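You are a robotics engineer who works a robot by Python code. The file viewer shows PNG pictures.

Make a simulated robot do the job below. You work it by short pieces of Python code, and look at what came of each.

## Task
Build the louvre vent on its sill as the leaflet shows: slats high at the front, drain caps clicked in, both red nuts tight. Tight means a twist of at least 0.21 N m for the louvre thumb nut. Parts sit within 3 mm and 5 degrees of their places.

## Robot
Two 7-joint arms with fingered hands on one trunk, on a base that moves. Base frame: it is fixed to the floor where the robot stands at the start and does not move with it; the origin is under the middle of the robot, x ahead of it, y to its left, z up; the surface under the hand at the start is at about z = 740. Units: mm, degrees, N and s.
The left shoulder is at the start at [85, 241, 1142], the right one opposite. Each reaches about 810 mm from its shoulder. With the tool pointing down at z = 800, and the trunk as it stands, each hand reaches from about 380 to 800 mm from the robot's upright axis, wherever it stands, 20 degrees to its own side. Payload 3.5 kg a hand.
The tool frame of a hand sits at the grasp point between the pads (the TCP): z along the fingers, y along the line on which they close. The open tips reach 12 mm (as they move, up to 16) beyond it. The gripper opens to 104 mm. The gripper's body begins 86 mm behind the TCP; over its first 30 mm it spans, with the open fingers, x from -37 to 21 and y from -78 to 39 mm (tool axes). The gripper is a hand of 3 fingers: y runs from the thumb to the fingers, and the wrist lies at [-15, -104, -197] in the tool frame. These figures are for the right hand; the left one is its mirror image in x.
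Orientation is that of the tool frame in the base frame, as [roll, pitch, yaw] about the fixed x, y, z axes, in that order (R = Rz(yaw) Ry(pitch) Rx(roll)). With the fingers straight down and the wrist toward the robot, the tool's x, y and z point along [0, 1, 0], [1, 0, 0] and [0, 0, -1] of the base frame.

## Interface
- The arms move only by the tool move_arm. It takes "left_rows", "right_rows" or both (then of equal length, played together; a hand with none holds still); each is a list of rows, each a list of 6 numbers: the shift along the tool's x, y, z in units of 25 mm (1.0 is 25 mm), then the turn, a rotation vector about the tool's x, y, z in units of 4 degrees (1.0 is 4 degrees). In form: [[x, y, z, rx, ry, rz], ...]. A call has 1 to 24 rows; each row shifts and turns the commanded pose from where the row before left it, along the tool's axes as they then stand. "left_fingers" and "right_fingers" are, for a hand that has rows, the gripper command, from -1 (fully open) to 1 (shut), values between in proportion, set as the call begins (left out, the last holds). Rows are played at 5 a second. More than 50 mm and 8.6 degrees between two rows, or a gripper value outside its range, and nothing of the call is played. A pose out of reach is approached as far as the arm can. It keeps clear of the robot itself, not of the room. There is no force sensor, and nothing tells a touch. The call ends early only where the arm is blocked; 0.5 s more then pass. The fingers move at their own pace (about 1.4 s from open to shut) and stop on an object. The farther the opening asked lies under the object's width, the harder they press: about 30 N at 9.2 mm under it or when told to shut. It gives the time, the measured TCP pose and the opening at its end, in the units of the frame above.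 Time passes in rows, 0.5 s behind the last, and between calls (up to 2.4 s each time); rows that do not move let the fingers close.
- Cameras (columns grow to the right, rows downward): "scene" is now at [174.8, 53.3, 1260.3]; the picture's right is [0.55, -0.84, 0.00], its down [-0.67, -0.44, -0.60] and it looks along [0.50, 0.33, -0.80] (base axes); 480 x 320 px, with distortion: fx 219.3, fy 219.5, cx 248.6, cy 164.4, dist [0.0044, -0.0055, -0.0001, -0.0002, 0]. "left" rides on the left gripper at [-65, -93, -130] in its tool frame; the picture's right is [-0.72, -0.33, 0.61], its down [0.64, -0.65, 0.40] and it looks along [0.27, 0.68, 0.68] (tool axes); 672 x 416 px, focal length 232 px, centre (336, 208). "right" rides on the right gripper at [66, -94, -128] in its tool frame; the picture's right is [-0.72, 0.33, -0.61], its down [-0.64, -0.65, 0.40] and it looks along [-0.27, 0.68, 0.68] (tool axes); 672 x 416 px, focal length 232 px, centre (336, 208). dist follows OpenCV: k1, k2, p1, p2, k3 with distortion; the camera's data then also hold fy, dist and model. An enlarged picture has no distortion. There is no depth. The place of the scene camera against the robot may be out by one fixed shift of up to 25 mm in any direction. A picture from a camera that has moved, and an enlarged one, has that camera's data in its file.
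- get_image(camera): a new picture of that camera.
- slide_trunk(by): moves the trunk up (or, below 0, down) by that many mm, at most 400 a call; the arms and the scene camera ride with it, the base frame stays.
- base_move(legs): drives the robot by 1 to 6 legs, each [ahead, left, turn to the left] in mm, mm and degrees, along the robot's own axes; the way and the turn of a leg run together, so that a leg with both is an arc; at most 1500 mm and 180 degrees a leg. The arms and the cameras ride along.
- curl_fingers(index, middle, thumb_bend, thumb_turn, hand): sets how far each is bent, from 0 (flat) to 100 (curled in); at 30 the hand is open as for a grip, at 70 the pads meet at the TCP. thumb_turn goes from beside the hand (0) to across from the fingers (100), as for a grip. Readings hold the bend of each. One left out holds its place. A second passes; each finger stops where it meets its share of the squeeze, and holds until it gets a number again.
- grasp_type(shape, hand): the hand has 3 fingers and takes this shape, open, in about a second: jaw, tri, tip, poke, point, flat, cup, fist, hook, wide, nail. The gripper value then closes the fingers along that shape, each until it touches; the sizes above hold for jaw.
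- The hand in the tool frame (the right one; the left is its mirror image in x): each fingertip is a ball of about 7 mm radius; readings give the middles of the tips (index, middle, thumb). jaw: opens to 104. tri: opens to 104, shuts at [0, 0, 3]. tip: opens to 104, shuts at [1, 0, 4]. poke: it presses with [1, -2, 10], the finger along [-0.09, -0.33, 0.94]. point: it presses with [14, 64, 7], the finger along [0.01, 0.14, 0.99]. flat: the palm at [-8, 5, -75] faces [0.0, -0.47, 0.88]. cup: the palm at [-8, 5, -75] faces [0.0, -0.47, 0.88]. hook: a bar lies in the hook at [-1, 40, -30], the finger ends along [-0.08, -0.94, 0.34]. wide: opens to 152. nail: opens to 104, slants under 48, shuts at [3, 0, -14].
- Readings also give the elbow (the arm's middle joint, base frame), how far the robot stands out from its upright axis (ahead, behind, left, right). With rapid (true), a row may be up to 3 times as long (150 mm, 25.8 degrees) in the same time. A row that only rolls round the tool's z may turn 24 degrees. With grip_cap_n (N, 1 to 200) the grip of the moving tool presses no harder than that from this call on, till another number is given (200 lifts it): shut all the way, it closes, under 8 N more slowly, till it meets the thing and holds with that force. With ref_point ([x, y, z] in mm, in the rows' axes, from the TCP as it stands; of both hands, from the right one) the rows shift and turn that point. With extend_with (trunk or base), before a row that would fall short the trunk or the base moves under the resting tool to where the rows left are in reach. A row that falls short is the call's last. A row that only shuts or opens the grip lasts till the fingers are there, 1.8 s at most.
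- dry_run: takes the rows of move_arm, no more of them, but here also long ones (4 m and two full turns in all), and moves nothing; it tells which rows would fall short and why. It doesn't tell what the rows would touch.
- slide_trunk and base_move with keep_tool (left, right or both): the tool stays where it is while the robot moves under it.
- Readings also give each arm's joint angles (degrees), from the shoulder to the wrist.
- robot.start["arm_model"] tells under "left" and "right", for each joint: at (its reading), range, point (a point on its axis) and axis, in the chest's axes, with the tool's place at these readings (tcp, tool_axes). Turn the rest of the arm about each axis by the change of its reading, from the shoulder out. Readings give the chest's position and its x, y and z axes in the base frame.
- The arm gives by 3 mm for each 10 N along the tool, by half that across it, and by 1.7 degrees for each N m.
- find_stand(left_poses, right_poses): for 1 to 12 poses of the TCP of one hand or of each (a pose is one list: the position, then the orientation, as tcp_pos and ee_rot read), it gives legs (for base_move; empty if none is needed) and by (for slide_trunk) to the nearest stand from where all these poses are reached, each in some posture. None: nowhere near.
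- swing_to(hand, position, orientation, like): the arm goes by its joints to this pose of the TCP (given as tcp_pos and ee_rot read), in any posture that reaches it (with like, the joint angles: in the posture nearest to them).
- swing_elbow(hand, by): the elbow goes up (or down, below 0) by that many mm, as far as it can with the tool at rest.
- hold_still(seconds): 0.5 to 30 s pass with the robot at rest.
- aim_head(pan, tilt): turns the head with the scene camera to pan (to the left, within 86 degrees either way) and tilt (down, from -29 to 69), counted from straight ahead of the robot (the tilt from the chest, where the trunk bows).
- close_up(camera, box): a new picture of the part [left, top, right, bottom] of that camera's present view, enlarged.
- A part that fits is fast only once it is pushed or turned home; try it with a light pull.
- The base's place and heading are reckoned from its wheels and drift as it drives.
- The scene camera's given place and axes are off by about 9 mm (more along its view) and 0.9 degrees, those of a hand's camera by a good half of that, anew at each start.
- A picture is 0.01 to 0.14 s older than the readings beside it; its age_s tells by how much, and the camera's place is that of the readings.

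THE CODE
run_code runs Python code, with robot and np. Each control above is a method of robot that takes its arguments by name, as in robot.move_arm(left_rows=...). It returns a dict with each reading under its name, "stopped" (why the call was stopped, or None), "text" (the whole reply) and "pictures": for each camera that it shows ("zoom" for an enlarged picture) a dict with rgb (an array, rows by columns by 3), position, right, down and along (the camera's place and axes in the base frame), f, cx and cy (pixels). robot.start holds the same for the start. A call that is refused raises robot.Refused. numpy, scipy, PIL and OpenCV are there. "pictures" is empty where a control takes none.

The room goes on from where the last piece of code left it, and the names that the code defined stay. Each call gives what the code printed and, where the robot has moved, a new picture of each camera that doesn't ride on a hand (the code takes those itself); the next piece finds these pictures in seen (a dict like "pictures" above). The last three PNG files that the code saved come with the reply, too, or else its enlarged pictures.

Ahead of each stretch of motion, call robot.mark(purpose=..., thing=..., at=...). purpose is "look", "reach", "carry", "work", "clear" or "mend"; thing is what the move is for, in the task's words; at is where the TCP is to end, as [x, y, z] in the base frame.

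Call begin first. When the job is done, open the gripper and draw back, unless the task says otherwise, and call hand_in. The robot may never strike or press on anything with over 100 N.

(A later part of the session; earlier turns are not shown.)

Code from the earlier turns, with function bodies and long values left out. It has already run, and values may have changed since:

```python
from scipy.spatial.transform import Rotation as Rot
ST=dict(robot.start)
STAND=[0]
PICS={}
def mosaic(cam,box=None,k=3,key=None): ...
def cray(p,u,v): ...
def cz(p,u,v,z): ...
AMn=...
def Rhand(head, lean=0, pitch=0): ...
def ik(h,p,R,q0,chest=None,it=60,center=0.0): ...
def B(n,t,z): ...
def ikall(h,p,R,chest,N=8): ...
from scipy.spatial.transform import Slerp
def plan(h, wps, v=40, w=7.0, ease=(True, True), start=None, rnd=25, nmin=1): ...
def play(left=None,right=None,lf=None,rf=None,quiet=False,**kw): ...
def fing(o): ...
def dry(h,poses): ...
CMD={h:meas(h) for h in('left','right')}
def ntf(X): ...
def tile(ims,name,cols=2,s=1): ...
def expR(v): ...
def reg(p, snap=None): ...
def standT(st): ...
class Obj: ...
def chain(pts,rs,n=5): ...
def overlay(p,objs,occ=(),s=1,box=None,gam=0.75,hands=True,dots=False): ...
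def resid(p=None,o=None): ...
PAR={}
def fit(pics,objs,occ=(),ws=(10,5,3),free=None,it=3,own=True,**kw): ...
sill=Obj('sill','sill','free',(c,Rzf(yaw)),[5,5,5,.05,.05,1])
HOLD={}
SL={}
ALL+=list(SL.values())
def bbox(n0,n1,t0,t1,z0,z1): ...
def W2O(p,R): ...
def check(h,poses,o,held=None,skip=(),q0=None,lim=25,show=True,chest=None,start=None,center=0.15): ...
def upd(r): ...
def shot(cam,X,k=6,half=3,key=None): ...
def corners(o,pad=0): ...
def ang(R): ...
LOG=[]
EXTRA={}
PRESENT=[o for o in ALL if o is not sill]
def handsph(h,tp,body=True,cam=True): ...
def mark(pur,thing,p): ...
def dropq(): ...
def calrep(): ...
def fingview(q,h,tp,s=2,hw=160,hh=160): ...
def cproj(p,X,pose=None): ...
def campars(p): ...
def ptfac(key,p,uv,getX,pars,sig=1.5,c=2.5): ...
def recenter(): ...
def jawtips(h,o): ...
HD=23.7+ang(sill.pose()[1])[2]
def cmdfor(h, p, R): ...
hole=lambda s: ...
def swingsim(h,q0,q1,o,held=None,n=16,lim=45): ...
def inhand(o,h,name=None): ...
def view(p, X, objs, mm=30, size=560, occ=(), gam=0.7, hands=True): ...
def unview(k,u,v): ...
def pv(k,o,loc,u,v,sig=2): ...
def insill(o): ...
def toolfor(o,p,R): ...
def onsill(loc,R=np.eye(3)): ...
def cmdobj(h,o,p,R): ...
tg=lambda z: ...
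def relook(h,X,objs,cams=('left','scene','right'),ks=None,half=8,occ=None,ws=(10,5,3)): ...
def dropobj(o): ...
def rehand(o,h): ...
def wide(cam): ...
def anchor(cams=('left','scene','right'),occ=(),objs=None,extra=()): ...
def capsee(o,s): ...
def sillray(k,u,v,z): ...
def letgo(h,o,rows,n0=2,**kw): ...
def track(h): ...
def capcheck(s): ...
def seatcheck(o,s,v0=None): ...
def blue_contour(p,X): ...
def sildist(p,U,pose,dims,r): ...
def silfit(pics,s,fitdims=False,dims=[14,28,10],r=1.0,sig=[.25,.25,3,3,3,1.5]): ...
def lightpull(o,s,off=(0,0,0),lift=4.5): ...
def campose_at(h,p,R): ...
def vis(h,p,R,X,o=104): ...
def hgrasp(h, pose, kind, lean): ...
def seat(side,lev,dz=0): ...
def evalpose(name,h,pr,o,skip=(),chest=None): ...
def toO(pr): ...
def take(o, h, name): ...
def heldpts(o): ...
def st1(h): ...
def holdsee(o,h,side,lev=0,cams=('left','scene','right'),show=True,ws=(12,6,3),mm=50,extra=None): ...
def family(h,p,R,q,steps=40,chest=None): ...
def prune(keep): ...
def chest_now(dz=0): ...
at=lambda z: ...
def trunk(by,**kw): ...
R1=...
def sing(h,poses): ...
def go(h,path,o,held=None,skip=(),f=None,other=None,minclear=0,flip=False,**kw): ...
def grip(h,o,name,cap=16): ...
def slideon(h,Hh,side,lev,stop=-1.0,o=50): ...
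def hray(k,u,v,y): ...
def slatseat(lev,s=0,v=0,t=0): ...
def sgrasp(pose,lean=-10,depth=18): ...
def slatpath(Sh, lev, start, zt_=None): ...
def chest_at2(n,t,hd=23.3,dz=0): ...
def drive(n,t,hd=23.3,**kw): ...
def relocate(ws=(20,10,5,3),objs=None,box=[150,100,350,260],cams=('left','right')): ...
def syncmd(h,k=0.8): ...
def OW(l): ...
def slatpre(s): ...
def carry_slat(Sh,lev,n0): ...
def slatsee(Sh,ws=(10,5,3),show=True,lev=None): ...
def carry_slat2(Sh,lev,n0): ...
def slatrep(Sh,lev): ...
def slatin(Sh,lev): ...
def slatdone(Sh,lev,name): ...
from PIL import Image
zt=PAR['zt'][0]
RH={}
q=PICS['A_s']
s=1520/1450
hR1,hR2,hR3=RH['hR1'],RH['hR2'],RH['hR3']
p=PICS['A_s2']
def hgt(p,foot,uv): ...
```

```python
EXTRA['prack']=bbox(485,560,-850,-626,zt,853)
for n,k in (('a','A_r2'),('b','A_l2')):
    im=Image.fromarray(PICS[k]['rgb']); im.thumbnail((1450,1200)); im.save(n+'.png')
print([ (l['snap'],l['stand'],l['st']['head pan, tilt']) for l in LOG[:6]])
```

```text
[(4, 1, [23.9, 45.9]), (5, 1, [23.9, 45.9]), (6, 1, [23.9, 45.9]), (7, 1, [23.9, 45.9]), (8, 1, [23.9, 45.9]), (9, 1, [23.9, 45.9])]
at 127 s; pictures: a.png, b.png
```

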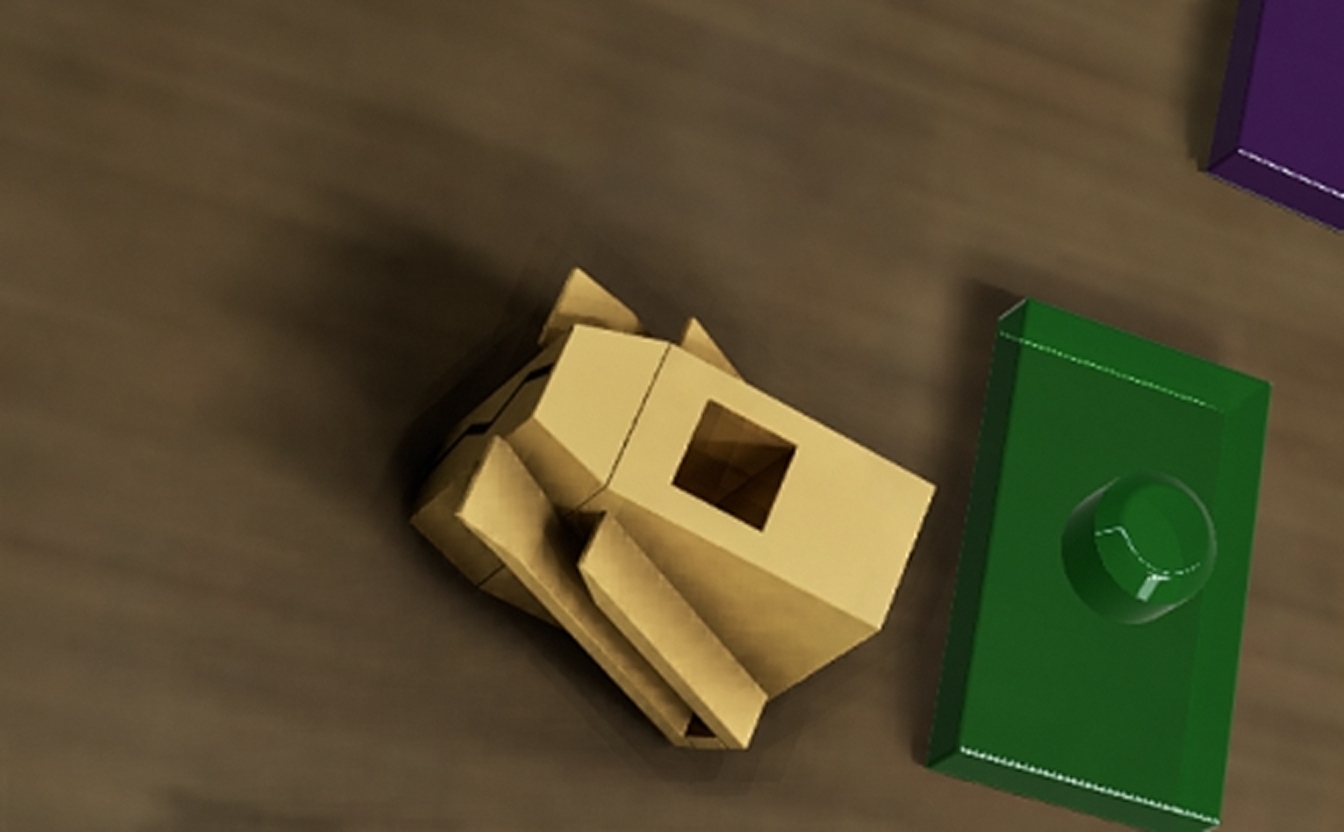

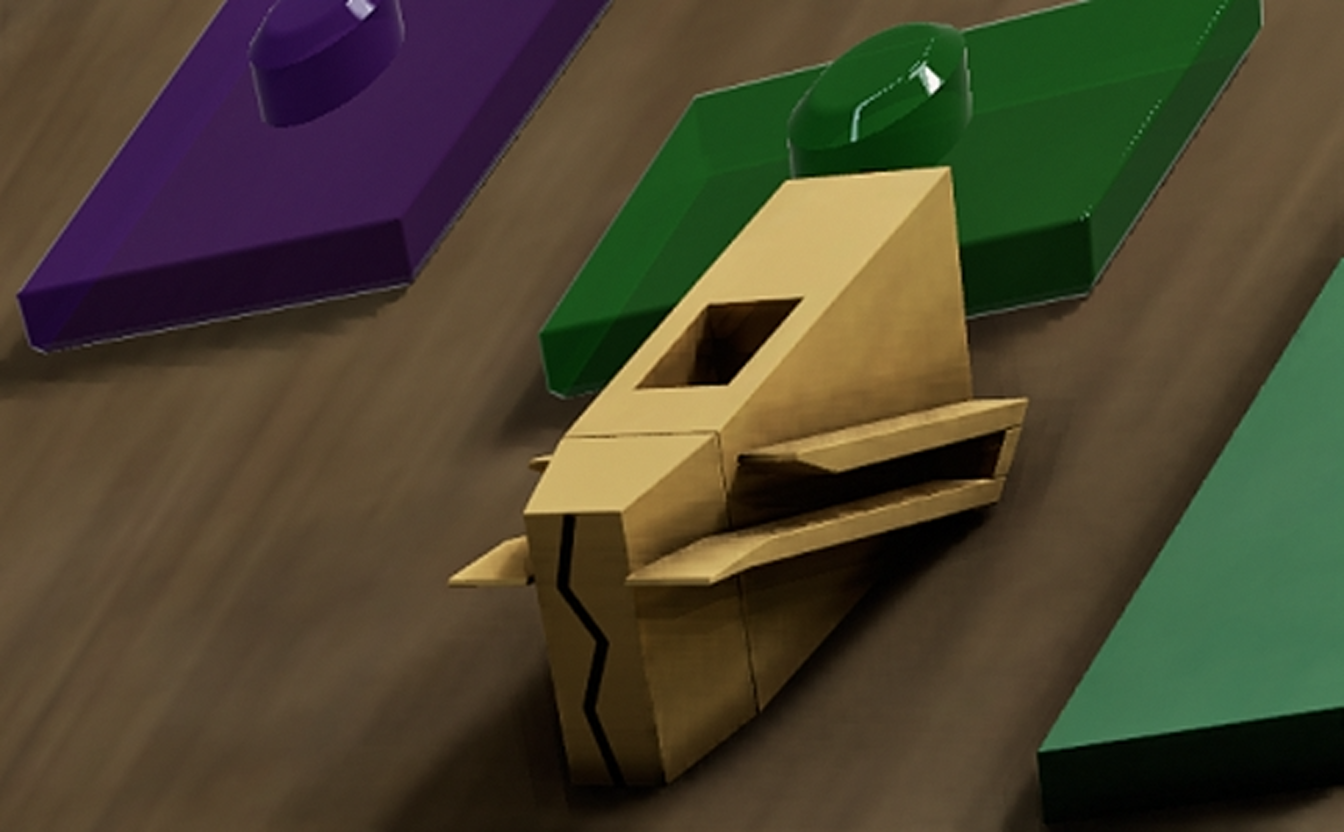

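```python
def checkdrive(n,t,poses=None,o=None,held={},qs={},lim=60):
    tS,RS=standT(STAND[0]); d=RS.T@(B(n,t,0)-tS); d=d-np.r_[ST['robot x, y, heading'][:2],0]; c=chest_now()
    for h in CMD:
        P=(poses or {}).get(h,CMD[h]); best={}
        for s in np.linspace(0,1,21):
            pp=(P[0]+d*s,P[1]); q,b=check(h,[pp],(o or {}).get(h,ST[h+'_opening']),held.get(h),q0=qs.get(h),show=False,chest=(c[0]+d*s,c[1]),start=pp,center=0)
            for k,v in b.items():
                if k!='otherhand' and v[0]<best.get(k,(1e9,))[0]: best[k]=(v[0],v[1],s)
        print('drive',h,', '.join('%s %.0f(%s,%.2f)'%(k,*v) for k,v in sorted(best.items(),key=lambda x:x[1][0]) if v[0]<lim))
gL=W2O(*hgrasp('left',hR3.pose(),'end',-30)); p,R=CMD['left']
wL=(B(-212+430,122+190,950),gL[1])
ax=R[:,2]
path=plan('left',[(p-ax*25+[0,0,12],R),wL],rnd=20)
q,_=check('left',path,62); print(dry('left',path),sing('left',path))
checkdrive(-30,-470,{'left':wL},{'left':62},qs={'left':q})
```

```text
left 13 rows; ikerr 16.4; margin 2 (j4 row 3); q [46, 71, -26, 131, 87, -61, 40] elb [-33, 640, 1032]; 
left hand would fall short: row 5, 6, 7, 8, 9, 10, 11, 12 (row 5: joint 4 at its end (1 is at the shoulder); short by 5.0 mm and 3.0 degrees; another posture of the arm reaches the last pose; with extend_with the robot looks for a place from which the rows are in reach)
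left fingertips at the last pose, as now bent (base frame): [[91.0, 368.0, 950.0], [90.0, 382.0, 942.0], [55.0, 371.0, 948.0]] [416, 393, 370, 350, 334, 322, 315, 312, 314, 320, 330, 340, 346]
drive left postR 24(finger,0.20)
drive right
at 127 s; pictures: scene
```

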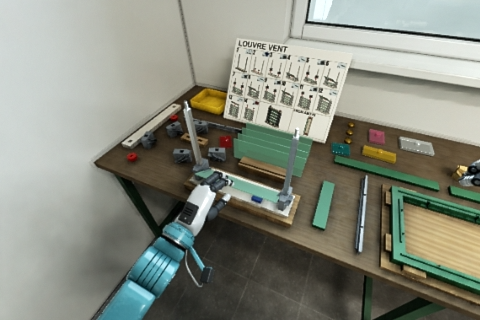

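```python
p,R=CMD['left']
for wn,wt,wz,mid in((255,290,960,(300,330,900)),(250,280,940,(305,330,890)),(245,270,940,(310,320,900))):
    wL=(B(wn,wt,wz),gL[1]); Rm=Slerp([0,1],Rot.from_matrix([R,gL[1]]))(0.45).as_matrix()
    path=plan('left',[(B(*mid),Rm),wL],rnd=25)
    q,_=check('left',path,62); print(dry('left',path)[:150],sing('left',path))
    checkdrive(-30,-470,{'left':wL},{'left':62},qs={'left':q})
```

```text
left 12 rows; ikerr 0.0; margin 8 (j4 row 4); q [59, 62, -36, 125, 83, -66, 42] elb [14, 617, 1020]; 
every row is in reach
left fingertips at the last pose, as now bent (base frame): [[134.0, 362.0, 960.0], [133.0, 377.0, 952.0], [97.0, 366.0, 958.0]] [418, 399, 380, 366, 357, 353, 352, 355, 362, 373, 383, 389]
drive left postR -4(finger,0.20)
drive right 
left 12 rows; ikerr 0.0; margin 9 (j4 row 6); q [56, 61, -36, 126, 79, -65, 44] elb [11, 614, 1009]; 
every row is in reach
left fingertips at the last pose, as now bent (base frame): [[133.0, 351.0, 940.0], [132.0, 366.0, 932.0], [97.0, 355.0, 938.0]] [419, 401, 384, 371, 364, 360, 358, 360, 367, 376, 386, 391]
drive left postR 1(finger,0.15)
drive right 
left 12 rows; ikerr 0.0; margin 9 (j4 row 6); q [56, 60, -37, 128, 77, -65, 46] elb [15, 611, 1007]; 
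every row is in reach
left fingertips at the last pose, as now bent (base frame): [[132.0, 340.0, 940.0], [132.0, 355.0, 932.0], [96.0, 343.0, 938.0]] [419, 402, 386, 375, 369, 366, 365, 367, 372, 380, 389, 393]
drive left postR 10(finger,0.15)
drive right
at 127 s; pictures: scene
```

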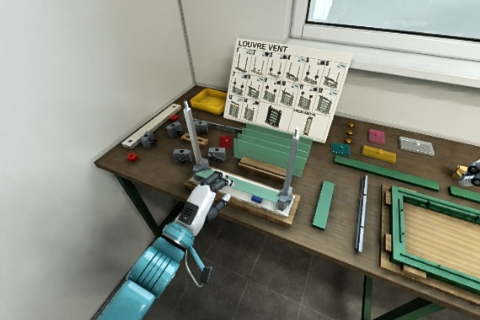

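```python
p,R=CMD['left']
wL=(B(232,262,940),gL[1]); Rm=Slerp([0,1],Rot.from_matrix([R,gL[1]]))(0.45).as_matrix()
path=plan('left',[(B(303,318,898),Rm),wL],rnd=30)
q,_=check('left',path,21); checkdrive(-30,-470,{'left':wL},{'left':21},qs={'left':q})
mark('reach','slat holder',wL[0]); go('left',path,21,minclear=5)
r=upd(robot.aim_head(pan=-28,tilt=44)); p=reg(mosaic('scene',None,3)); Image.fromarray(p['rgb']).save('a.png')
```

```text
left 12 rows; ikerr 0.0; margin 7 (j4 row 6); q [55, 60, -37, 131, 76, -66, 49] elb [14, 612, 1005]; S1 21(thumb,0)
drive left postR 26(body,0.20)
drive right 
left 12 rows; ikerr 0.0; margin 7 (j4 row 6); q [55, 60, -37, 131, 76, -66, 49] elb [14, 612, 1005]; S1 21(thumb,0)
left read-cmd [-0.4  0.   0.3] [ 0.12 -0.34 -0.16] open 21.0 elb [ 15. 588. 960.] q [46, 51, -23, 131, 72, -76, 46]
at 132 s; pictures: scene, a.png
```

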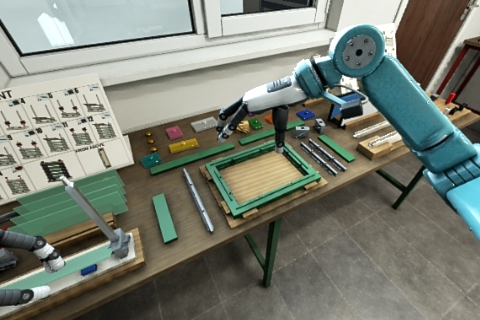

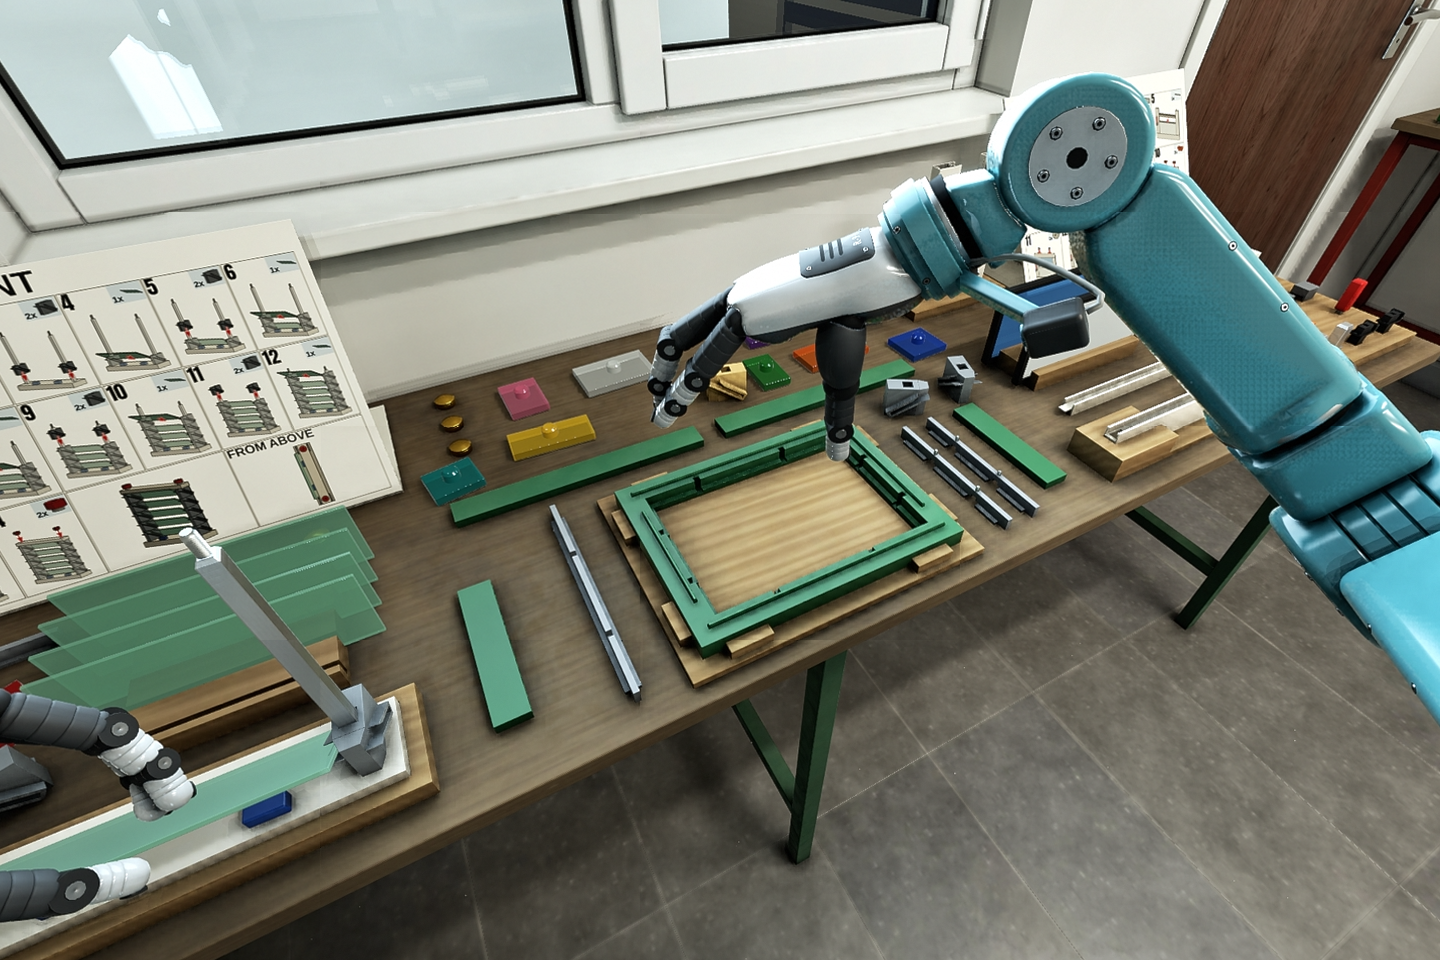

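```python
p=shot('scene',np.vstack([corners(hR2),corners(hR3)]),6,8); p2=shot('scene',corners(sill),4,5)
fit([p2],[sill,R1],ALL,ws=(8,4,3),free=[p['d']],seg=30); print(PAR[p['d']])
fit([p],[hR2,hR3],ws=(20,10,5,3)); 
for o in (hR2,hR3): print(o.name,ntf(o.pose()[0]),ang(o.pose()[1]),resid(o=o.name))
mark('reach','slat holder',W2O(*hgrasp('right',hR2.pose(),'end',28))[0])
drive(-40,-460)
ps=reg(mosaic('scene',None,3)); Image.fromarray(overlay(ps,[hR1,hR2,hR3],hands=False)).save('a.png')
```

```text
[-0.1  -0.51 -0.03 -0.05  0.02 -0.03]
hR2 [ 521.8 -455.7  739.7] [   0.      0.   -121.73] ['scene_2/hR2 n114 med0.53 in74%', 'scene_70/hR2 n34 med0.46 in91%']
hR3 [ 519.5 -545.1  739.7] [  0.     0.   160.04] ['scene_2/hR3 n84 med0.54 in82%', 'scene_70/hR3 n31 med0.51 in77%']
left read-cmd [2.6 3.4 1.3] [ 0.19  0.1  -0.01] open 21.0 elb [188.  12. 961.] q [46, 51, -23, 131, 73, -77, 46]
right read-cmd [ 3.7  2.7 -1. ] [ 0.04  0.01 -0.09] open 103.4 elb [ 200. -934. 1002.] q [59, 54, -21, 112, 93, -77, -17]
robot [ -48. -453.    0.] 23.1 [562.0, 240.0, 543.0, 555.0]
at 135 s; pictures: scene, a.png
```

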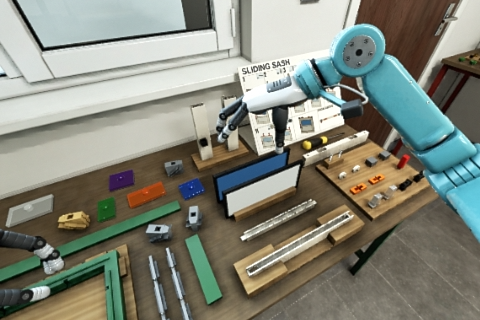

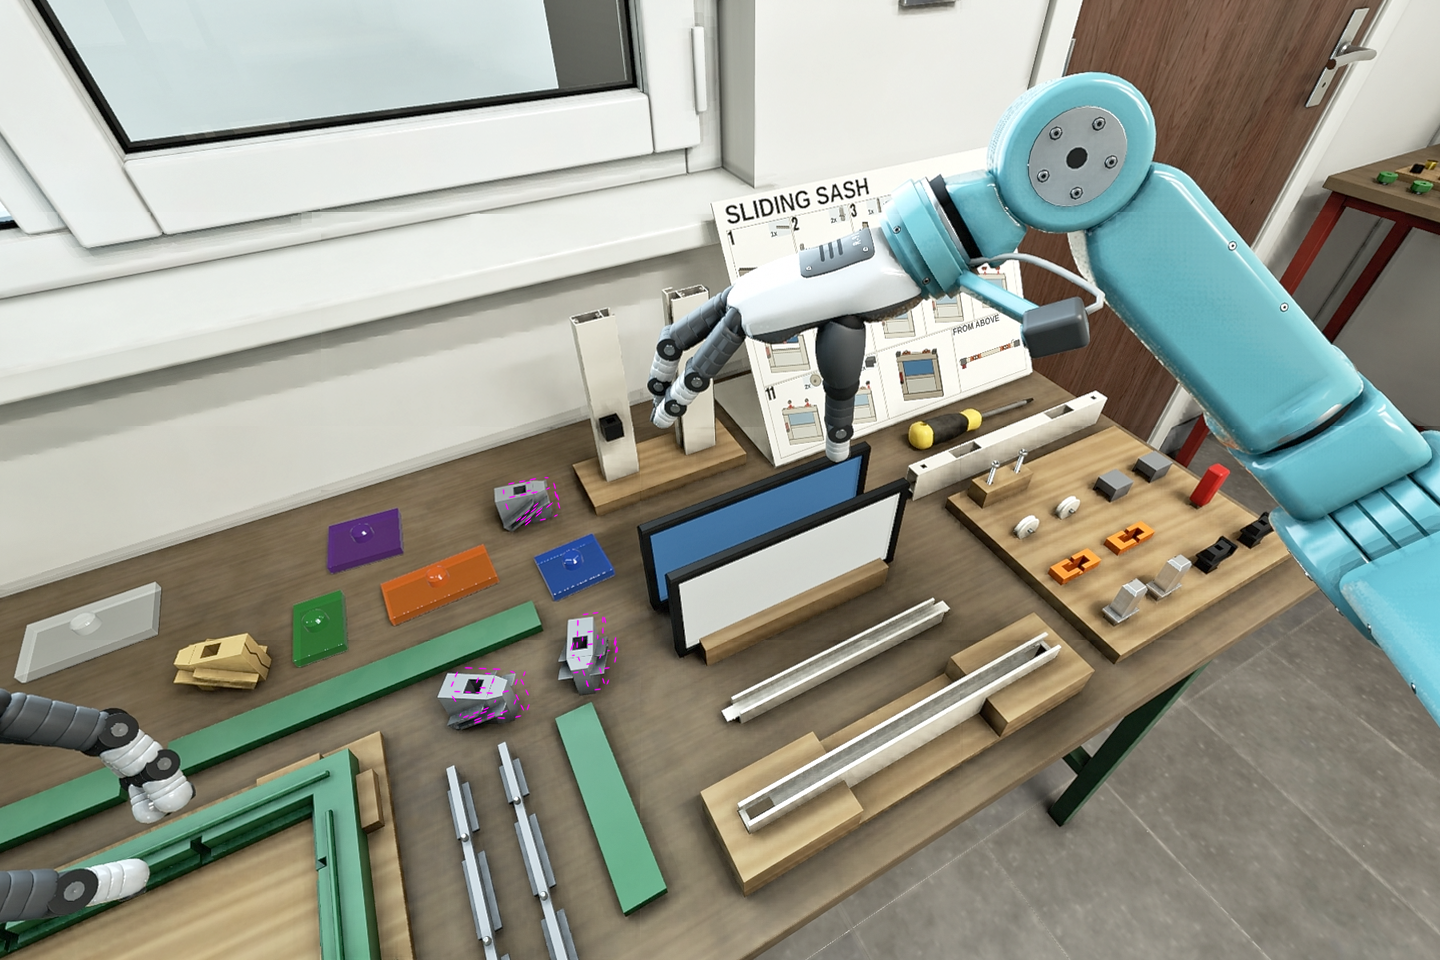

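```python
k='stand%d'%STAND[0]; G=[hR1,hR2,hR3]
ps=reg(mosaic('scene',[135,150,225,255],6)); pl=shot('left',np.vstack([corners(o) for o in G]),5,15); pr=shot('right',np.vstack([corners(o) for o in G]),5,15)
fit([ps],G,ws=(45,25,12,6),free=[k],seg=30); print(PAR[k])
fit([ps,pl,pr],G,ws=(12,6,3),free=[k,ps['d'],pl['d'],pr['d']],seg=20); fit([ps,pl,pr],G,ws=(4,3),free=[k,ps['d'],pl['d'],pr['d']]+[o.pn for o in G],seg=20)
print(PAR[k],[PAR[p['d']].round(1) for p in (ps,pl,pr)]); print(resid(p=ps),resid(p=pl),resid(p=pr))
for o in G: print(o.name,ntf(o.pose()[0]),ang(o.pose()[1]))
tile([view(p,o.pose()[0]+[0,0,20],G,45,480) for o in (hR2,hR3) for p in (ps,pl,pr)],'a.png',3)
track('left');track('right')
```

```text
[ 6.17 -8.19  0.02]
[ 6.65 -7.65  0.  ] [array([-0.2,  0.2, -0.4, -0.1, -0. ,  0. ]), array([ 0.3, -0.2, -0.3,  0. , -0. , -0. ]), array([-0.2, -0. , -0.8,  0. ,  0.1,  0.1])]
['scene_71/hR1 n48 med0.31 in88%', 'scene_71/hR2 n46 med0.13 in93%', 'scene_71/hR3 n39 med0.15 in92%'] ['left_71/hR1 n51 med0.23 in94%', 'left_71/hR2 n64 med0.12 in91%', 'left_71/hR3 n49 med0.17 in94%'] ['right_71/hR1 n43 med0.13 in93%', 'right_71/hR2 n49 med0.22 in90%', 'right_71/hR3 n69 med0.19 in88%']
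hR1 [ 736.1 -550.7  739.7] [   0.      0.   -101.82]
hR2 [ 521.8 -455.7  739.7] [   0.      0.   -121.84]
hR3 [ 519.5 -545.1  739.7] [  0.     0.   160.08]
true-cmd [ 3.31  3.46 -0.47  0.21  0.1  -0.06]
true-cmd [ 3.69  2.45 -0.98  0.1   0.03  0.01]
at 135 s; pictures: a.png
```

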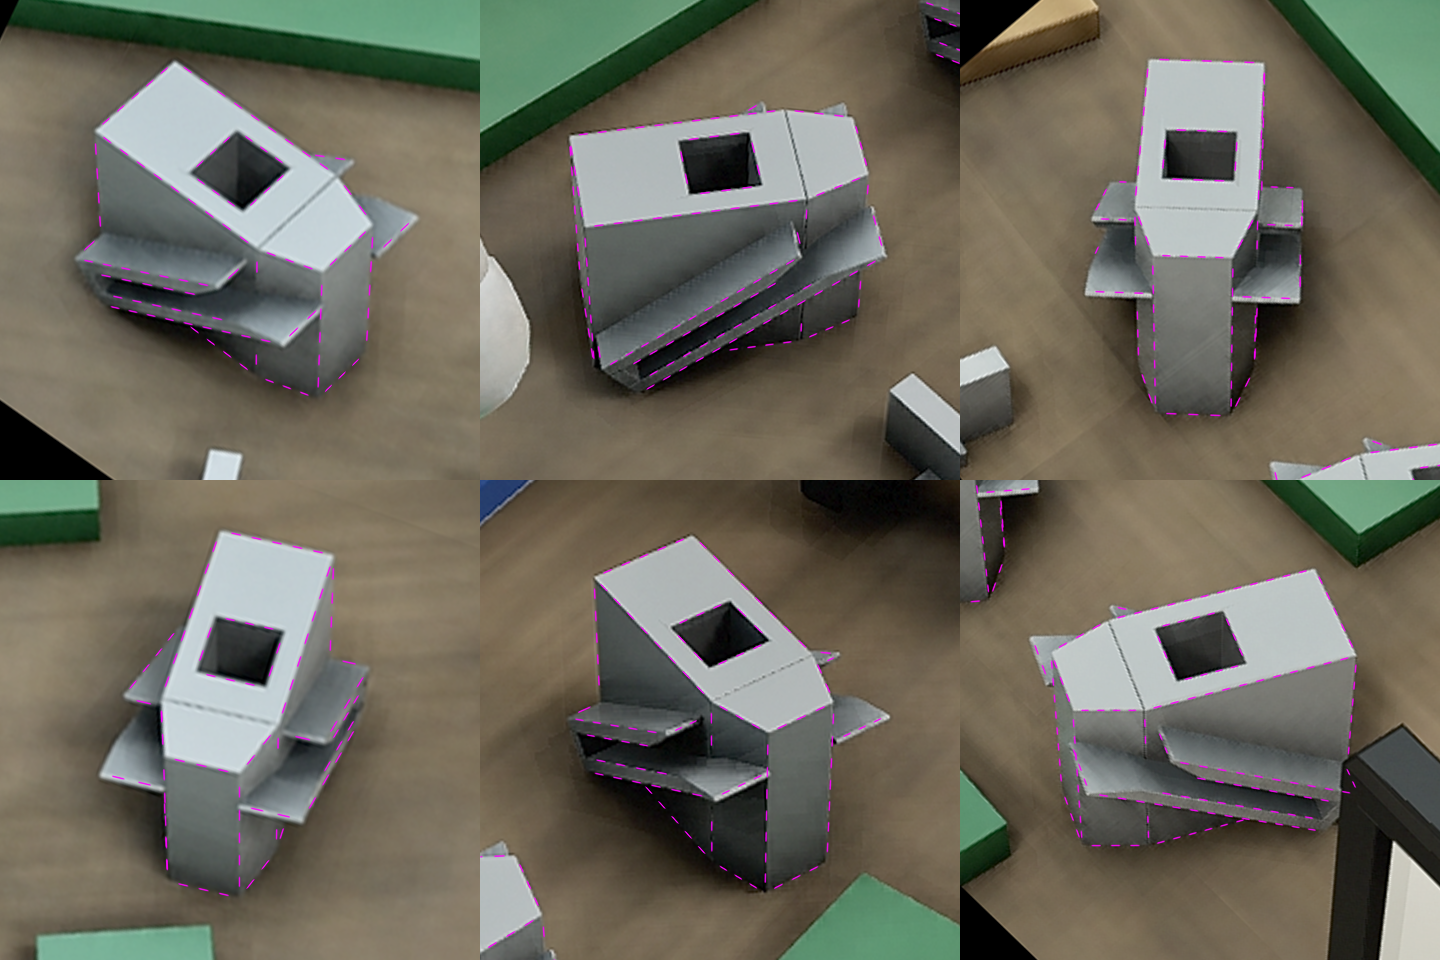

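```python
for h in CMD: CMD[h]=(CMD[h][0]+[3.4,2.9,0],CMD[h][1])
gR=W2O(*hgrasp('right',hR2.pose(),'end',28))
def approach(h,g,d=45,via=(),v=42,up=0.5):
    a=-g[1][:,2]*(1-up)+np.array([0,0,up]); a/=np.linalg.norm(a)
    P=plan(h,list(via)+[(g[0]+a*(d+25),g[1]),(g[0]+a*d*0.55,g[1])],v=v,rnd=25,ease=(True,True))
    return P+[(g[0]+a*x,g[1]) for x in(d*0.3,d*0.1,0)]
path=approach('right',gR,via=[(gR[0]+B(-25,-70,170),None)][:0])
q,_=check('right',path,62,lim=40); print(dry('right',path)[:200],sing('right',path))
```

```text
right 13 rows; ikerr 0.0; margin 32 (j2 row 12); q [68, 9, -54, 54, 86, -68, -24] elb [308, -723, 957]; hR2 4(finger,12), hR2_rib 4(finger,11), hR3_rib 16(thumb,12), table 17(finger,12), hR3 18(thumb,12), rails 20(thumb,12), gstrip 26(thumb,12), lgreen 27(finger,12), prack 32(forearm,12), frame 40(finger,12)
every row is in reach
right fingertips at the last pose, as now bent (base frame): [[656.0, -142.0, 772.0], [671.0, -143.0, 763.0], [645.0, -258.0, 770.0]] [416, 444, 478, 513, 550, 587, 626, 660, 668, 670, 671, 673, 674]
at 135 s; pictures: scene
```

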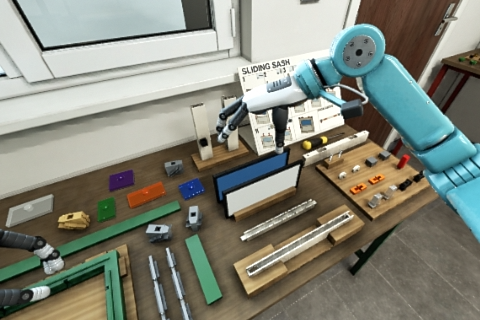

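```python
mark('reach','slat holder',gR[0]); go('right',path[:-3],62,f=fing(62))
def presee(h,o,cams=('left','scene','right'),objs=None,g=None,k=5):
    G=objs or [o]; ps=[shot(c,np.vstack([corners(x) for x in G]),6 if c=='scene' else k,8) for c in cams]
    fit(ps,G,ALL,ws=(8,4,3),free=[p['d'] for p in ps],seg=20); track(h); print([r for p in ps for r in resid(p=p,o=o.name)])
    tile([view(p,o.pose()[0]+[0,0,35],G,70,480,occ=ALL) for p in ps],'b.png',3); return ps
presee('right',hR2,objs=[hR2,hR3]);
```

```text
right 10 rows; ikerr 0.0; margin 33 (j4 row 0); q [71, 10, -55, 55, 88, -69, -22] elb [314, -729, 969]; hR2 6(finger,9), hR2_rib 14(finger,9)
right read-cmd [-1.1  0.2 -0.1] [ 0.07 -0.11 -0.  ] open 62.3 elb [ 309. -720.  960.] q [68, 8, -46, 55, 80, -74, -22]
true-cmd [-0.16  1.12 -0.49  0.21 -0.08 -0.  ]
['left_72/hR2 n64 med0.19 in89%', 'scene_72/hR2 n44 med0.11 in95%', 'right_72/hR2 n88 med0.25 in93%']
at 137 s; pictures: scene, b.png
```

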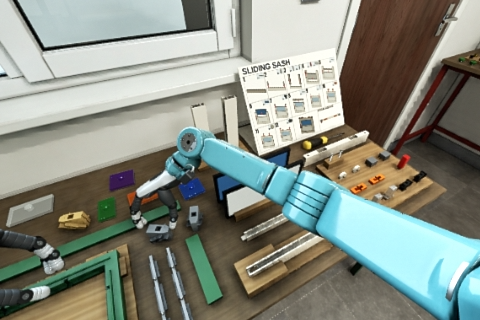

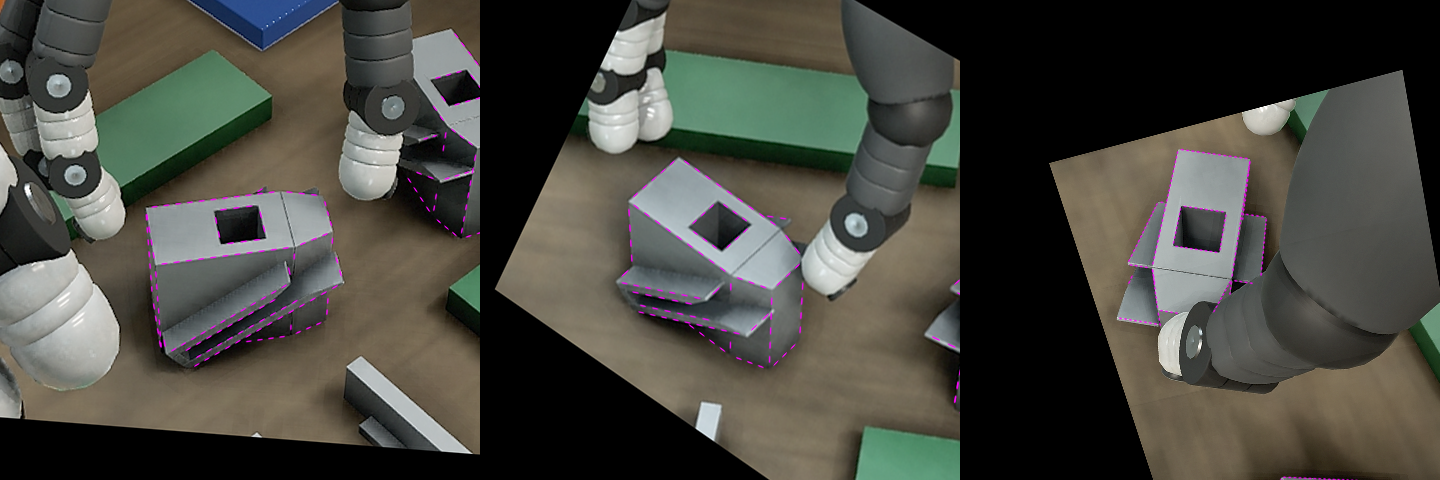

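```python
def final(h,gW,o,skip=(),minclear=1):
    g=cmdfor(h,*gW); p=CMD[h][0]; path=[(g[0]+(p-g[0])*s,g[1]) for s in(.7,.35,.1,0)]
    return go(h,path,o,skip=skip,minclear=minclear)
final('right',hgrasp('right',hR2.pose(),'end',28),62)
HR=grip('right',hR2,'HR2')
```

```text
right 4 rows; ikerr 0.0; margin 31 (j2 row 0); q [68, 9, -51, 54, 84, -70, -24] elb [306, -720, 953]; hR2 3(finger,3), hR2_rib 3(finger,3), hR3_rib 16(thumb,3), table 17(finger,3), hR3 18(thumb,3), rails 21(thumb,3)
right read-cmd [ 0.4 -0.1  0.5] [-0.06 -0.14 -0.02] open 62.3 elb [ 301. -715.  952.] q [66, 7, -47, 54, 80, -72, -24]
opening 45.5 [[6.2, 28.4, 3.9], [-10.9, 30.1, 4.0], [-0.6, -32.5, 3.2]]
true-cmd [ 0.73 -0.27  0.49 -0.12 -0.13 -0.03]
[-14.75  -0.8   29.24   0.54  -0.26   0.23] [ 521.1 -457.9  740.5] [   0.54   -0.26 -121.61] ['right_74/HR2 n128 med0.31 in91%']
at 140 s; pictures: scene, a.png
```

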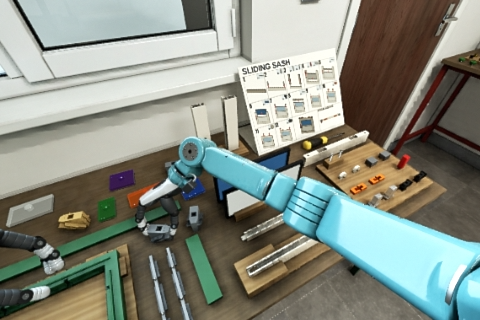

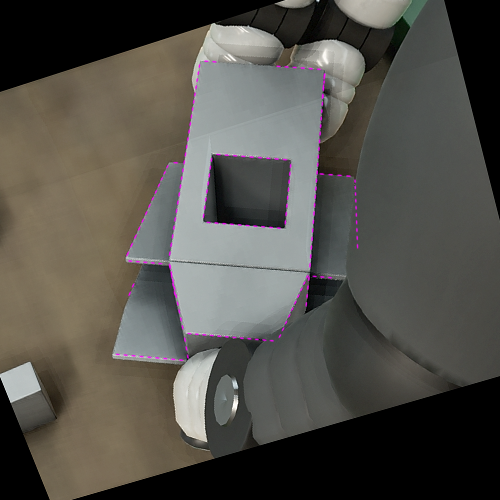

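```python
def check2(L,Rr,oL,oR):
    n=max(len(L),len(Rr)); P={'left':list(L)+[L[-1]]*(n-len(L)),'right':list(Rr)+[Rr[-1]]*(n-len(Rr))}; q={h:np.array(ST[h+'_joint angles']) for h in P}; out=[]
    for i in range(n):
        S={}
        for h,o in(('left',oL),('right',oR)):
            p,R=P[h][i]; q[h],e,pts=ik(h,p,R,q[h],None,it=10,center=.15); C,r=handsph(h,jawtips(h,o)); ca,ra=chain([pts[5],pts[4],pts[3],pts[1]],[48,45,58,58],6)
            S[h]=(np.vstack([p+C@R.T,ca,[p+R@[0,0,15]]]),np.r_[r,ra,32])
        out.append(int((np.linalg.norm(S['left'][0][:,None]-S['right'][0][None],axis=2)-S['left'][1][:,None]-S['right'][1][None]).min()))
    print('between arms',out); return min(out)
def rel(n,t,z):
    x,y,h=ST['robot x, y, heading']; return np.array([x,y,0])+B(n,t,z)
p,R=CMD['right']; up=[(p+[0,0,z],R) for z in(4,16,38)]
pr_=up+plan('right',[(p+B(0,-15,110),R),(rel(540,-215,965),Rhand(HD+25,28))],start=up[-1],ease=(False,True),v=42)
gL=W2O(*hgrasp('left',hR3.pose(),'end',-28))
pl_=approach('left',gL,v=36)[:-3]; pl_=[CMD['left']]*3+pl_
check('right',pr_,46,heldpts(HR)); check('left',pl_,62); check2(pl_,pr_,62,46)
print(dry('right',pr_)[:100],sing('right',pr_)); print(dry('left',pl_)[:100],sing('left',pl_))
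```

```text
right 11 rows; ikerr 0.0; margin 31 (j2 row 0); q [72, 57, -45, 102, 93, -69, 21] elb [212, -937, 1036]; table 2(held,0), rails 17(held,0), hR3_rib 22(thumb,0), hR3 24(thumb,0)
left 14 rows; ikerr 0.0; margin 13 (j4 row 0); q [66, 15, -66, 85, 46, -53, 53] elb [301, -163, 943]; otherhand -31(body,13), hR3 6(finger,13), hR3_rib 14(finger,13)
between arms [162, 157, 147, 115, 88, 79, 83, 94, 112, 126, 129, 128, 129, 127]
every row is in reach
right fingertips at the last pose, as now bent (base frame): [[733.0, -387.0,  [671, 669, 664, 652, 634, 593, 553, 515, 479, 452, 440]
every row is in reach
left fingertips at the last pose, as now bent (base frame): [[704.0, -282.0, 7 [389, 389, 389, 403, 428, 457, 487, 517, 547, 578, 608, 632, 642, 646]
at 140 s; pictures: scene
```

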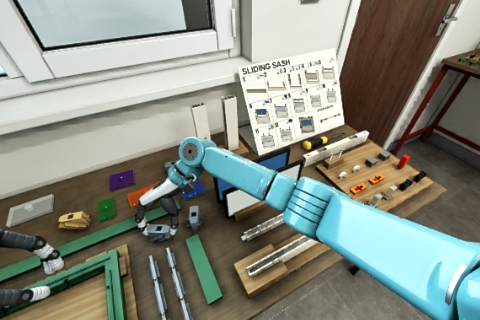

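```python
mark('reach','slat holder',gL[0]); play(left=pl_,right=pr_,lf=fing(62),quiet=True); st1('left'); st1('right')
presee('left',hR3,objs=[hR3,hR1]);
```

```text
left read-cmd [-1.   0.4  0.4] [ 0.19  0.1  -0.03] open 59.7 elb [ 275. -192.  907.] q [56, 9, -51, 85, 39, -62, 42]
right read-cmd [-1.6  0.4  0.2] [-0.2   0.04 -0.28] open 45.6 elb [ 222. -909.  993.] q [62, 48, -27, 102, 84, -81, 21]
true-cmd [-1.02  1.64 -0.91  0.29  0.07 -0.09]
['left_75/hR3 n82 med0.18 in94%', 'scene_75/hR3 n33 med0.14 in91%', 'right_75/hR3 n73 med0.18 in89%']
at 144 s; pictures: scene, b.png
```

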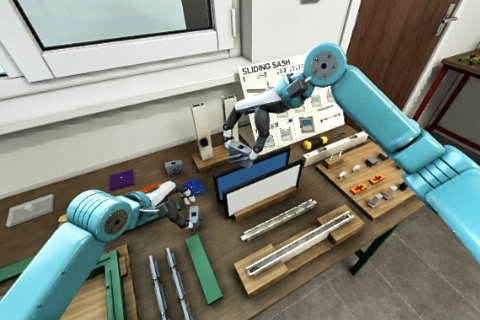

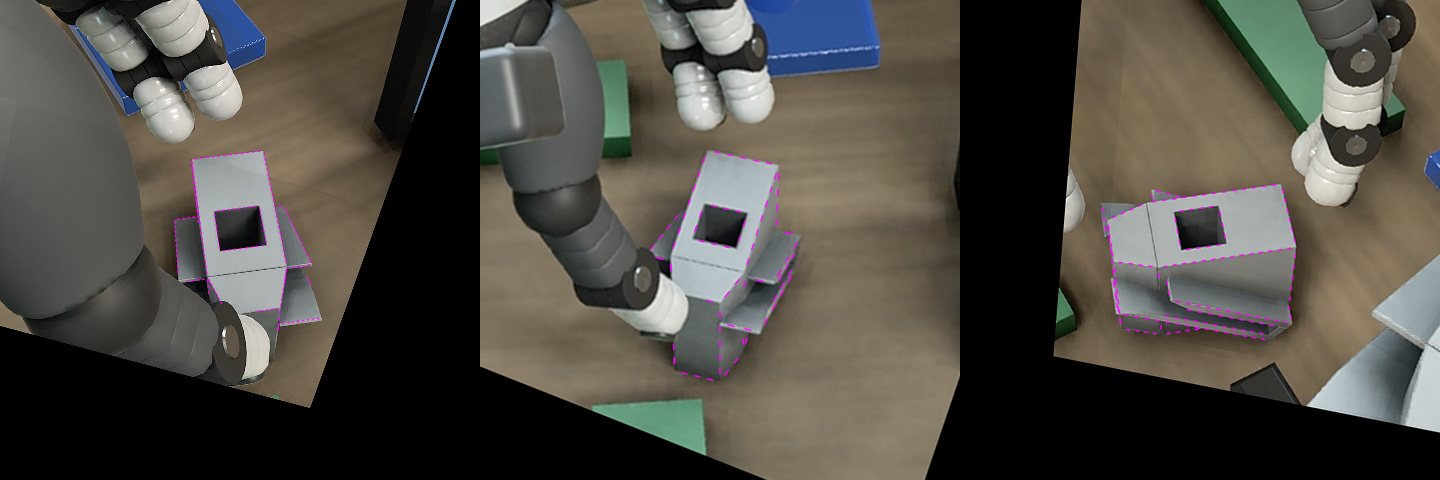

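```python
print(ST['left_fingertips'])
final('left',hgrasp('left',hR3.pose(),'end',-28),60)
HL=grip('left',hR3,'HL2')
```

```text
[[-5.5, 38.2, 4.0], [10.4, 38.2, 4.5], [-0.4, -39.1, 3.1]]
left 4 rows; ikerr 0.0; margin 33 (j2 row 0); q [60, 11, -60, 82, 42, -54, 47] elb [284, -181, 916]; hR3 3(thumb,3), hR3_rib 3(thumb,3), gstrip 16(thumb,3), table 18(finger,3)
left read-cmd [-0.8 -0.5 -0.2] [ 0.08  0.24 -0.27] open 59.7 elb [ 266. -195.  898.] q [54, 8, -52, 82, 38, -58, 41]
opening 46.4 [[-6.5, 30.7, 4.0], [11.3, 31.1, 3.9], [-0.4, -30.6, 3.5]]
true-cmd [-1.25  1.08 -0.56  0.11  0.27 -0.16]
[15.92  0.07 27.86 -0.31 -0.43 -0.23] [ 519.4 -544.6  740.6] [ -0.31  -0.43 159.85] ['left_77/HL2 n101 med0.30 in90%']
at 147 s; pictures: scene, a.png
```

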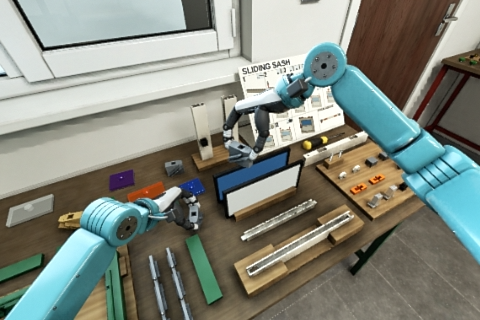

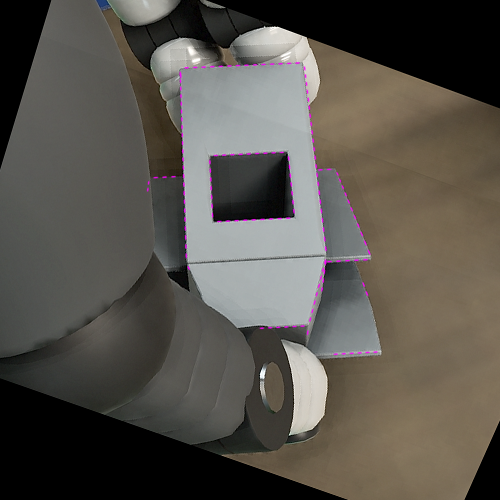

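```python
print(type(HOLD),[getattr(x,'name',x) for x in HOLD],[x.name for x in SL])
H_={o.name:o for o in ALL}
def slattool(pose,v=(8.75,-6.4,58.5,-1.8,6.1,-3.6)):
    p0=(np.zeros(3),np.eye(3)); tp,tR=sgrasp(p0); Rl=tR.T@expR(np.array(v[3:])); Rt=pose[1]@Rl.T; return pose[0]-Rt@np.array(v[:3]),Rt
def ev(name,h,pr,o,st,dz=0,skip=()):
    ch=chest_now(dz); x,y,hd=ST['robot x, y, heading']; t,Rs=standT(STAND[0]); d=Rs.T@(B(st[0],st[1],0)-t)-np.array([x,y,0]); ch=(ch[0]+d,ch[1])
    P=W2O(*pr); sols=[s for s in ikall(h,*P,ch,6) if s[1][1]<100 and abs(s[1][4])<125]
    if not sols: return name+':NO'
    q,b=check(h,[P],o,skip=skip,q0=sols[0][1],start=P,chest=ch,show=False); b.pop('otherhand'); k=min(b,key=lambda k:b[k][0]); m=AMn[h]; mg=np.minimum(q-m['rng'][:,0],m['rng'][:,1]-q)
    S=ch[0]+ch[1]@np.array([20,543.5 if h=='left' else -543.5,0]); sg=np.linalg.norm(P[0]+P[1]@np.array([15 if h=='left' else -15,-104,-197])-S)
    return '%s: m%.0f(j%d) j4=%.0f s%.0f %s %.0f(%s)'%(name,mg.min(),mg.argmin()+1,q[3],sg,k,b[k][0],b[k][1])
for st in((-212,122),(-200,180),(-170,200),(-170,150)):
    print('---',st)
    print(ev('slat2 pre','left',slattool(slatseat(1,74,6)),4,st),'|',ev('slat3 pre','left',slattool(slatseat(2,74,6)),4,st),'|',ev('slat3 pick','left',sgrasp(SL[2].pose()),12,st,skip=('slat2','slat3')))
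    print(ev('h7','left',hgrasp('left',H_['h7'].pose(),'end',35),62,st,skip=('h7',)),'|',ev('h4','left',hgrasp('left',H_['h4'].pose(),'side',-24),34,st,skip=('h4',)))
    for nm,a in(('R3 h7',(-1,'end',35)),('L3 h7',(1,'end',35)),('L3 h4',(1,'side',-24))):
        print(' | '.join(ev(nm,'left',hgrasp('left',seat(a[0],2,dz),a[1],a[2]),50 if a[1]=='end' else 22,st) for dz in(169,0)))
```

```text
Traceback (most recent call last):
  File "code130", line 1, in <module>
    print(type(HOLD),[getattr(x,'name',x) for x in HOLD],[x.name for x in SL])
                                                          ^^^^^^
AttributeError: 'int' object has no attribute 'name'
at 147 s; pictures: none, as the robot has not moved
```

```python
print({k:v.name for k,v in SL.items()})
H_={o.name:o for o in ALL}
def slattool(pose,v=(8.75,-6.4,58.5,-1.8,6.1,-3.6)):
    p0=(np.zeros(3),np.eye(3)); tp,tR=sgrasp(p0); Rl=tR.T@expR(np.array(v[3:])); Rt=pose[1]@Rl.T; return pose[0]-Rt@np.array(v[:3]),Rt
def chest_st(st,dz=0):
    ch=chest_now(dz); x,y,hd=ST['robot x, y, heading']; t,Rs=standT(STAND[0]); d=Rs.T@(B(st[0],st[1],0)-t)-np.array([x,y,0]); return (ch[0]+d,ch[1])
def ev(name,h,pr,o,st,dz=0,skip=()):
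    ch=chest_st(st,dz)
    P=W2O(*pr); sols=[s for s in ikall(h,*P,ch,6) if s[1][1]<100 and abs(s[1][4])<125]
    if not sols: return name+':NO'
    q,b=check(h,[P],o,skip=skip,q0=sols[0][1],start=P,chest=ch,show=False); b.pop('otherhand'); k=min(b,key=lambda k:b[k][0]); m=AMn[h]; mg=np.minimum(q-m['rng'][:,0],m['rng'][:,1]-q)
    S=ch[0]+ch[1]@np.array([20,543.5 if h=='left' else -543.5,0]); sg=np.linalg.norm(P[0]+P[1]@np.array([15 if h=='left' else -15,-104,-197])-S)
    return '%s: m%.0f(j%d) j4=%.0f s%.0f %s %.0f(%s)'%(name,mg.min(),mg.argmin()+1,q[3],sg,k,b[k][0],b[k][1])
for st in((-212,122),(-200,180),(-170,200),(-170,150)):
    print('---',st)
    print(ev('slat2 pre','left',slattool(slatseat(1,74,6)),4,st),'|',ev('slat3 pre','left',slattool(slatseat(2,74,6)),4,st),'|',ev('slat3 pick','left',sgrasp(H_['slat3'].pose()),12,st,skip=('slat2','slat3')))
    print(ev('h7','left',hgrasp('left',H_['h7'].pose(),'end',35),62,st,skip=('h7',)),'|',ev('h4','left',hgrasp('left',H_['h4'].pose(),'side',-24),34,st,skip=('h4',)))
    for nm,a in(('R3 h7',(-1,'end',35)),('L3 h7',(1,'end',35)),('L3 h4',(1,'side',-24))):
        print(' | '.join(ev(nm,'left',hgrasp('left',seat(a[0],2,dz),a[1],a[2]),50 if a[1]=='end' else 22,st) for dz in(169,0)))
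```

```text
{0: 'slat1', 1: 'slat2', 2: 'slat3', 3: 'slat4', 4: 'slat5'}
--- (-212, 122)
slat2 pre: m6(j4) j4=138 s384 S1 77(thumb) | slat3 pre:NO | slat3 pick: m49(j2) j4=59 s612 slat4 -3(finger)
h7: m47(j4) j4=49 s493 h1 15(finger) | h4: m68(j4) j4=76 s407 table 21(finger)
R3 h7:NO | R3 h7: m10(j6) j4=94 s658 postR 19(finger)
L3 h7: m19(j6) j4=111 s477 postL 35(finger) | L3 h7: m14(j6) j4=115 s466 postL 19(thumb)
L3 h4:NO | L3 h4:NO
--- (-200, 180)
slat2 pre: m5(j4) j4=139 s425 S1 77(thumb) | slat3 pre:NO | slat3 pick: m43(j2) j4=63 s634 slat4 -3(finger)
h7: m50(j6) j4=66 s492 h1 15(finger) | h4: m55(j4) j4=89 s404 table 21(finger)
R3 h7: m8(j6) j4=82 s709 postR 35(finger) | R3 h7: m2(j6) j4=86 s702 postR 19(finger)
L3 h7: m8(j6) j4=113 s507 postL 35(finger) | L3 h7: m12(j6) j4=117 s497 postL 19(thumb)
L3 h4:NO | L3 h4: m5(j6) j4=21 s577 postL 5(finger)
--- (-170, 200)
slat2 pre: m2(j4) j4=142 s433 S1 77(thumb) | slat3 pre:NO | slat3 pick: m45(j2) j4=74 s622 postL -16(forearm)
h7: m44(j6) j4=79 s470 h1 15(finger) | h4: m45(j4) j4=99 s383 table 21(finger)
R3 h7: m8(j6) j4=85 s713 postR 35(finger) | R3 h7:NO
L3 h7: m6(j6) j4=119 s502 postL 35(finger) | L3 h7: m10(j6) j4=123 s492 postL 19(thumb)
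L3 h4:NO | L3 h4: m18(j6) j4=52 s554 postL 5(finger)
--- (-170, 150)
slat2 pre:NO | slat3 pre:NO | slat3 pick: m43(j2) j4=76 s593 slat4 -3(finger)
h7: m48(j6) j4=72 s458 h1 15(finger) | h4: m52(j4) j4=92 s372 table 21(finger)
R3 h7:NO | R3 h7: m21(j6) j4=99 s662 postR 19(finger)
L3 h7: m7(j6) j4=121 s466 postL 35(finger) | L3 h7: m10(j6) j4=125 s455 postL 19(thumb)
L3 h4:NO | L3 h4: m3(j6) j4=43 s541 postL 5(finger)
at 147 s; pictures: none, as the robot has not moved
```

```python
def relgoal(P,st):
    # commanded pose now that lands on world pose P once the base stands at st
    x,y,hd=ST['robot x, y, heading']; t,Rs=standT(STAND[0]); d=Rs.T@(B(st[0],st[1],0)-t)-np.array([x,y,0]); p,R=W2O(*P); return p-d,R
DEST=(-222,122)
tL=relgoal(toolfor(HL,*seat(1,0,285)),DEST); tR=relgoal(toolfor(HR,*seat(-1,0,285)),DEST)
p,R=CMD['left']; up=[(p+[0,0,z],R) for z in(4,16,38)]
pl_=up+plan('left',[(p+B(0,25,110),R),tL],start=up[-1],ease=(False,True),v=44)
pr_=plan('right',[tR],v=30); pr_=[CMD['right']]*(len(pl_)-len(pr_))+pr_
qL,_=check('left',pl_,46,heldpts(HL)); qR,_=check('right',pr_,46,heldpts(HR)); check2(pl_,pr_,46,46)
print(dry('right',pr_)[:100],sing('right',pr_)); print(dry('left',pl_)[:100],sing('left',pl_))
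checkdrive(*DEST,{'left':tL,'right':tR},held={'left':heldpts(HL),'right':heldpts(HR)},qs={'left':qL,'right':qR})
```

```text
left 16 rows; ikerr 0.0; margin 32 (j2 row 0); q [90, 67, -45, 90, 94, -79, 31] elb [192, 57, 1101]; table 3(held,0), gstrip 13(held,0)
right 16 rows; ikerr 0.0; margin 33 (j2 row 15); q [109, 10, -71, 88, 63, -79, 88] elb [346, -720, 1155]; 
between arms [122, 121, 121, 104, 86, 89, 95, 102, 110, 119, 129, 140, 151, 163, 173, 177]
every row is in reach
right fingertips at the last pose, as now bent (base frame): [[648.0, -104.0,  [440, 440, 440, 445, 455, 469, 485, 502, 521, 541, 562, 584, 608, 632, 652, 662]
every row is in reach
left fingertips at the last pose, as now bent (base frame): [[554.0, 119.0, 10 [655, 652, 647, 629, 608, 578, 548, 521, 495, 472, 451, 433, 419, 409, 403, 402]
drive left postL 42(held,1.00), postR 59(held,0.60)
drive right postR 42(held,1.00)
at 147 s; pictures: scene
```

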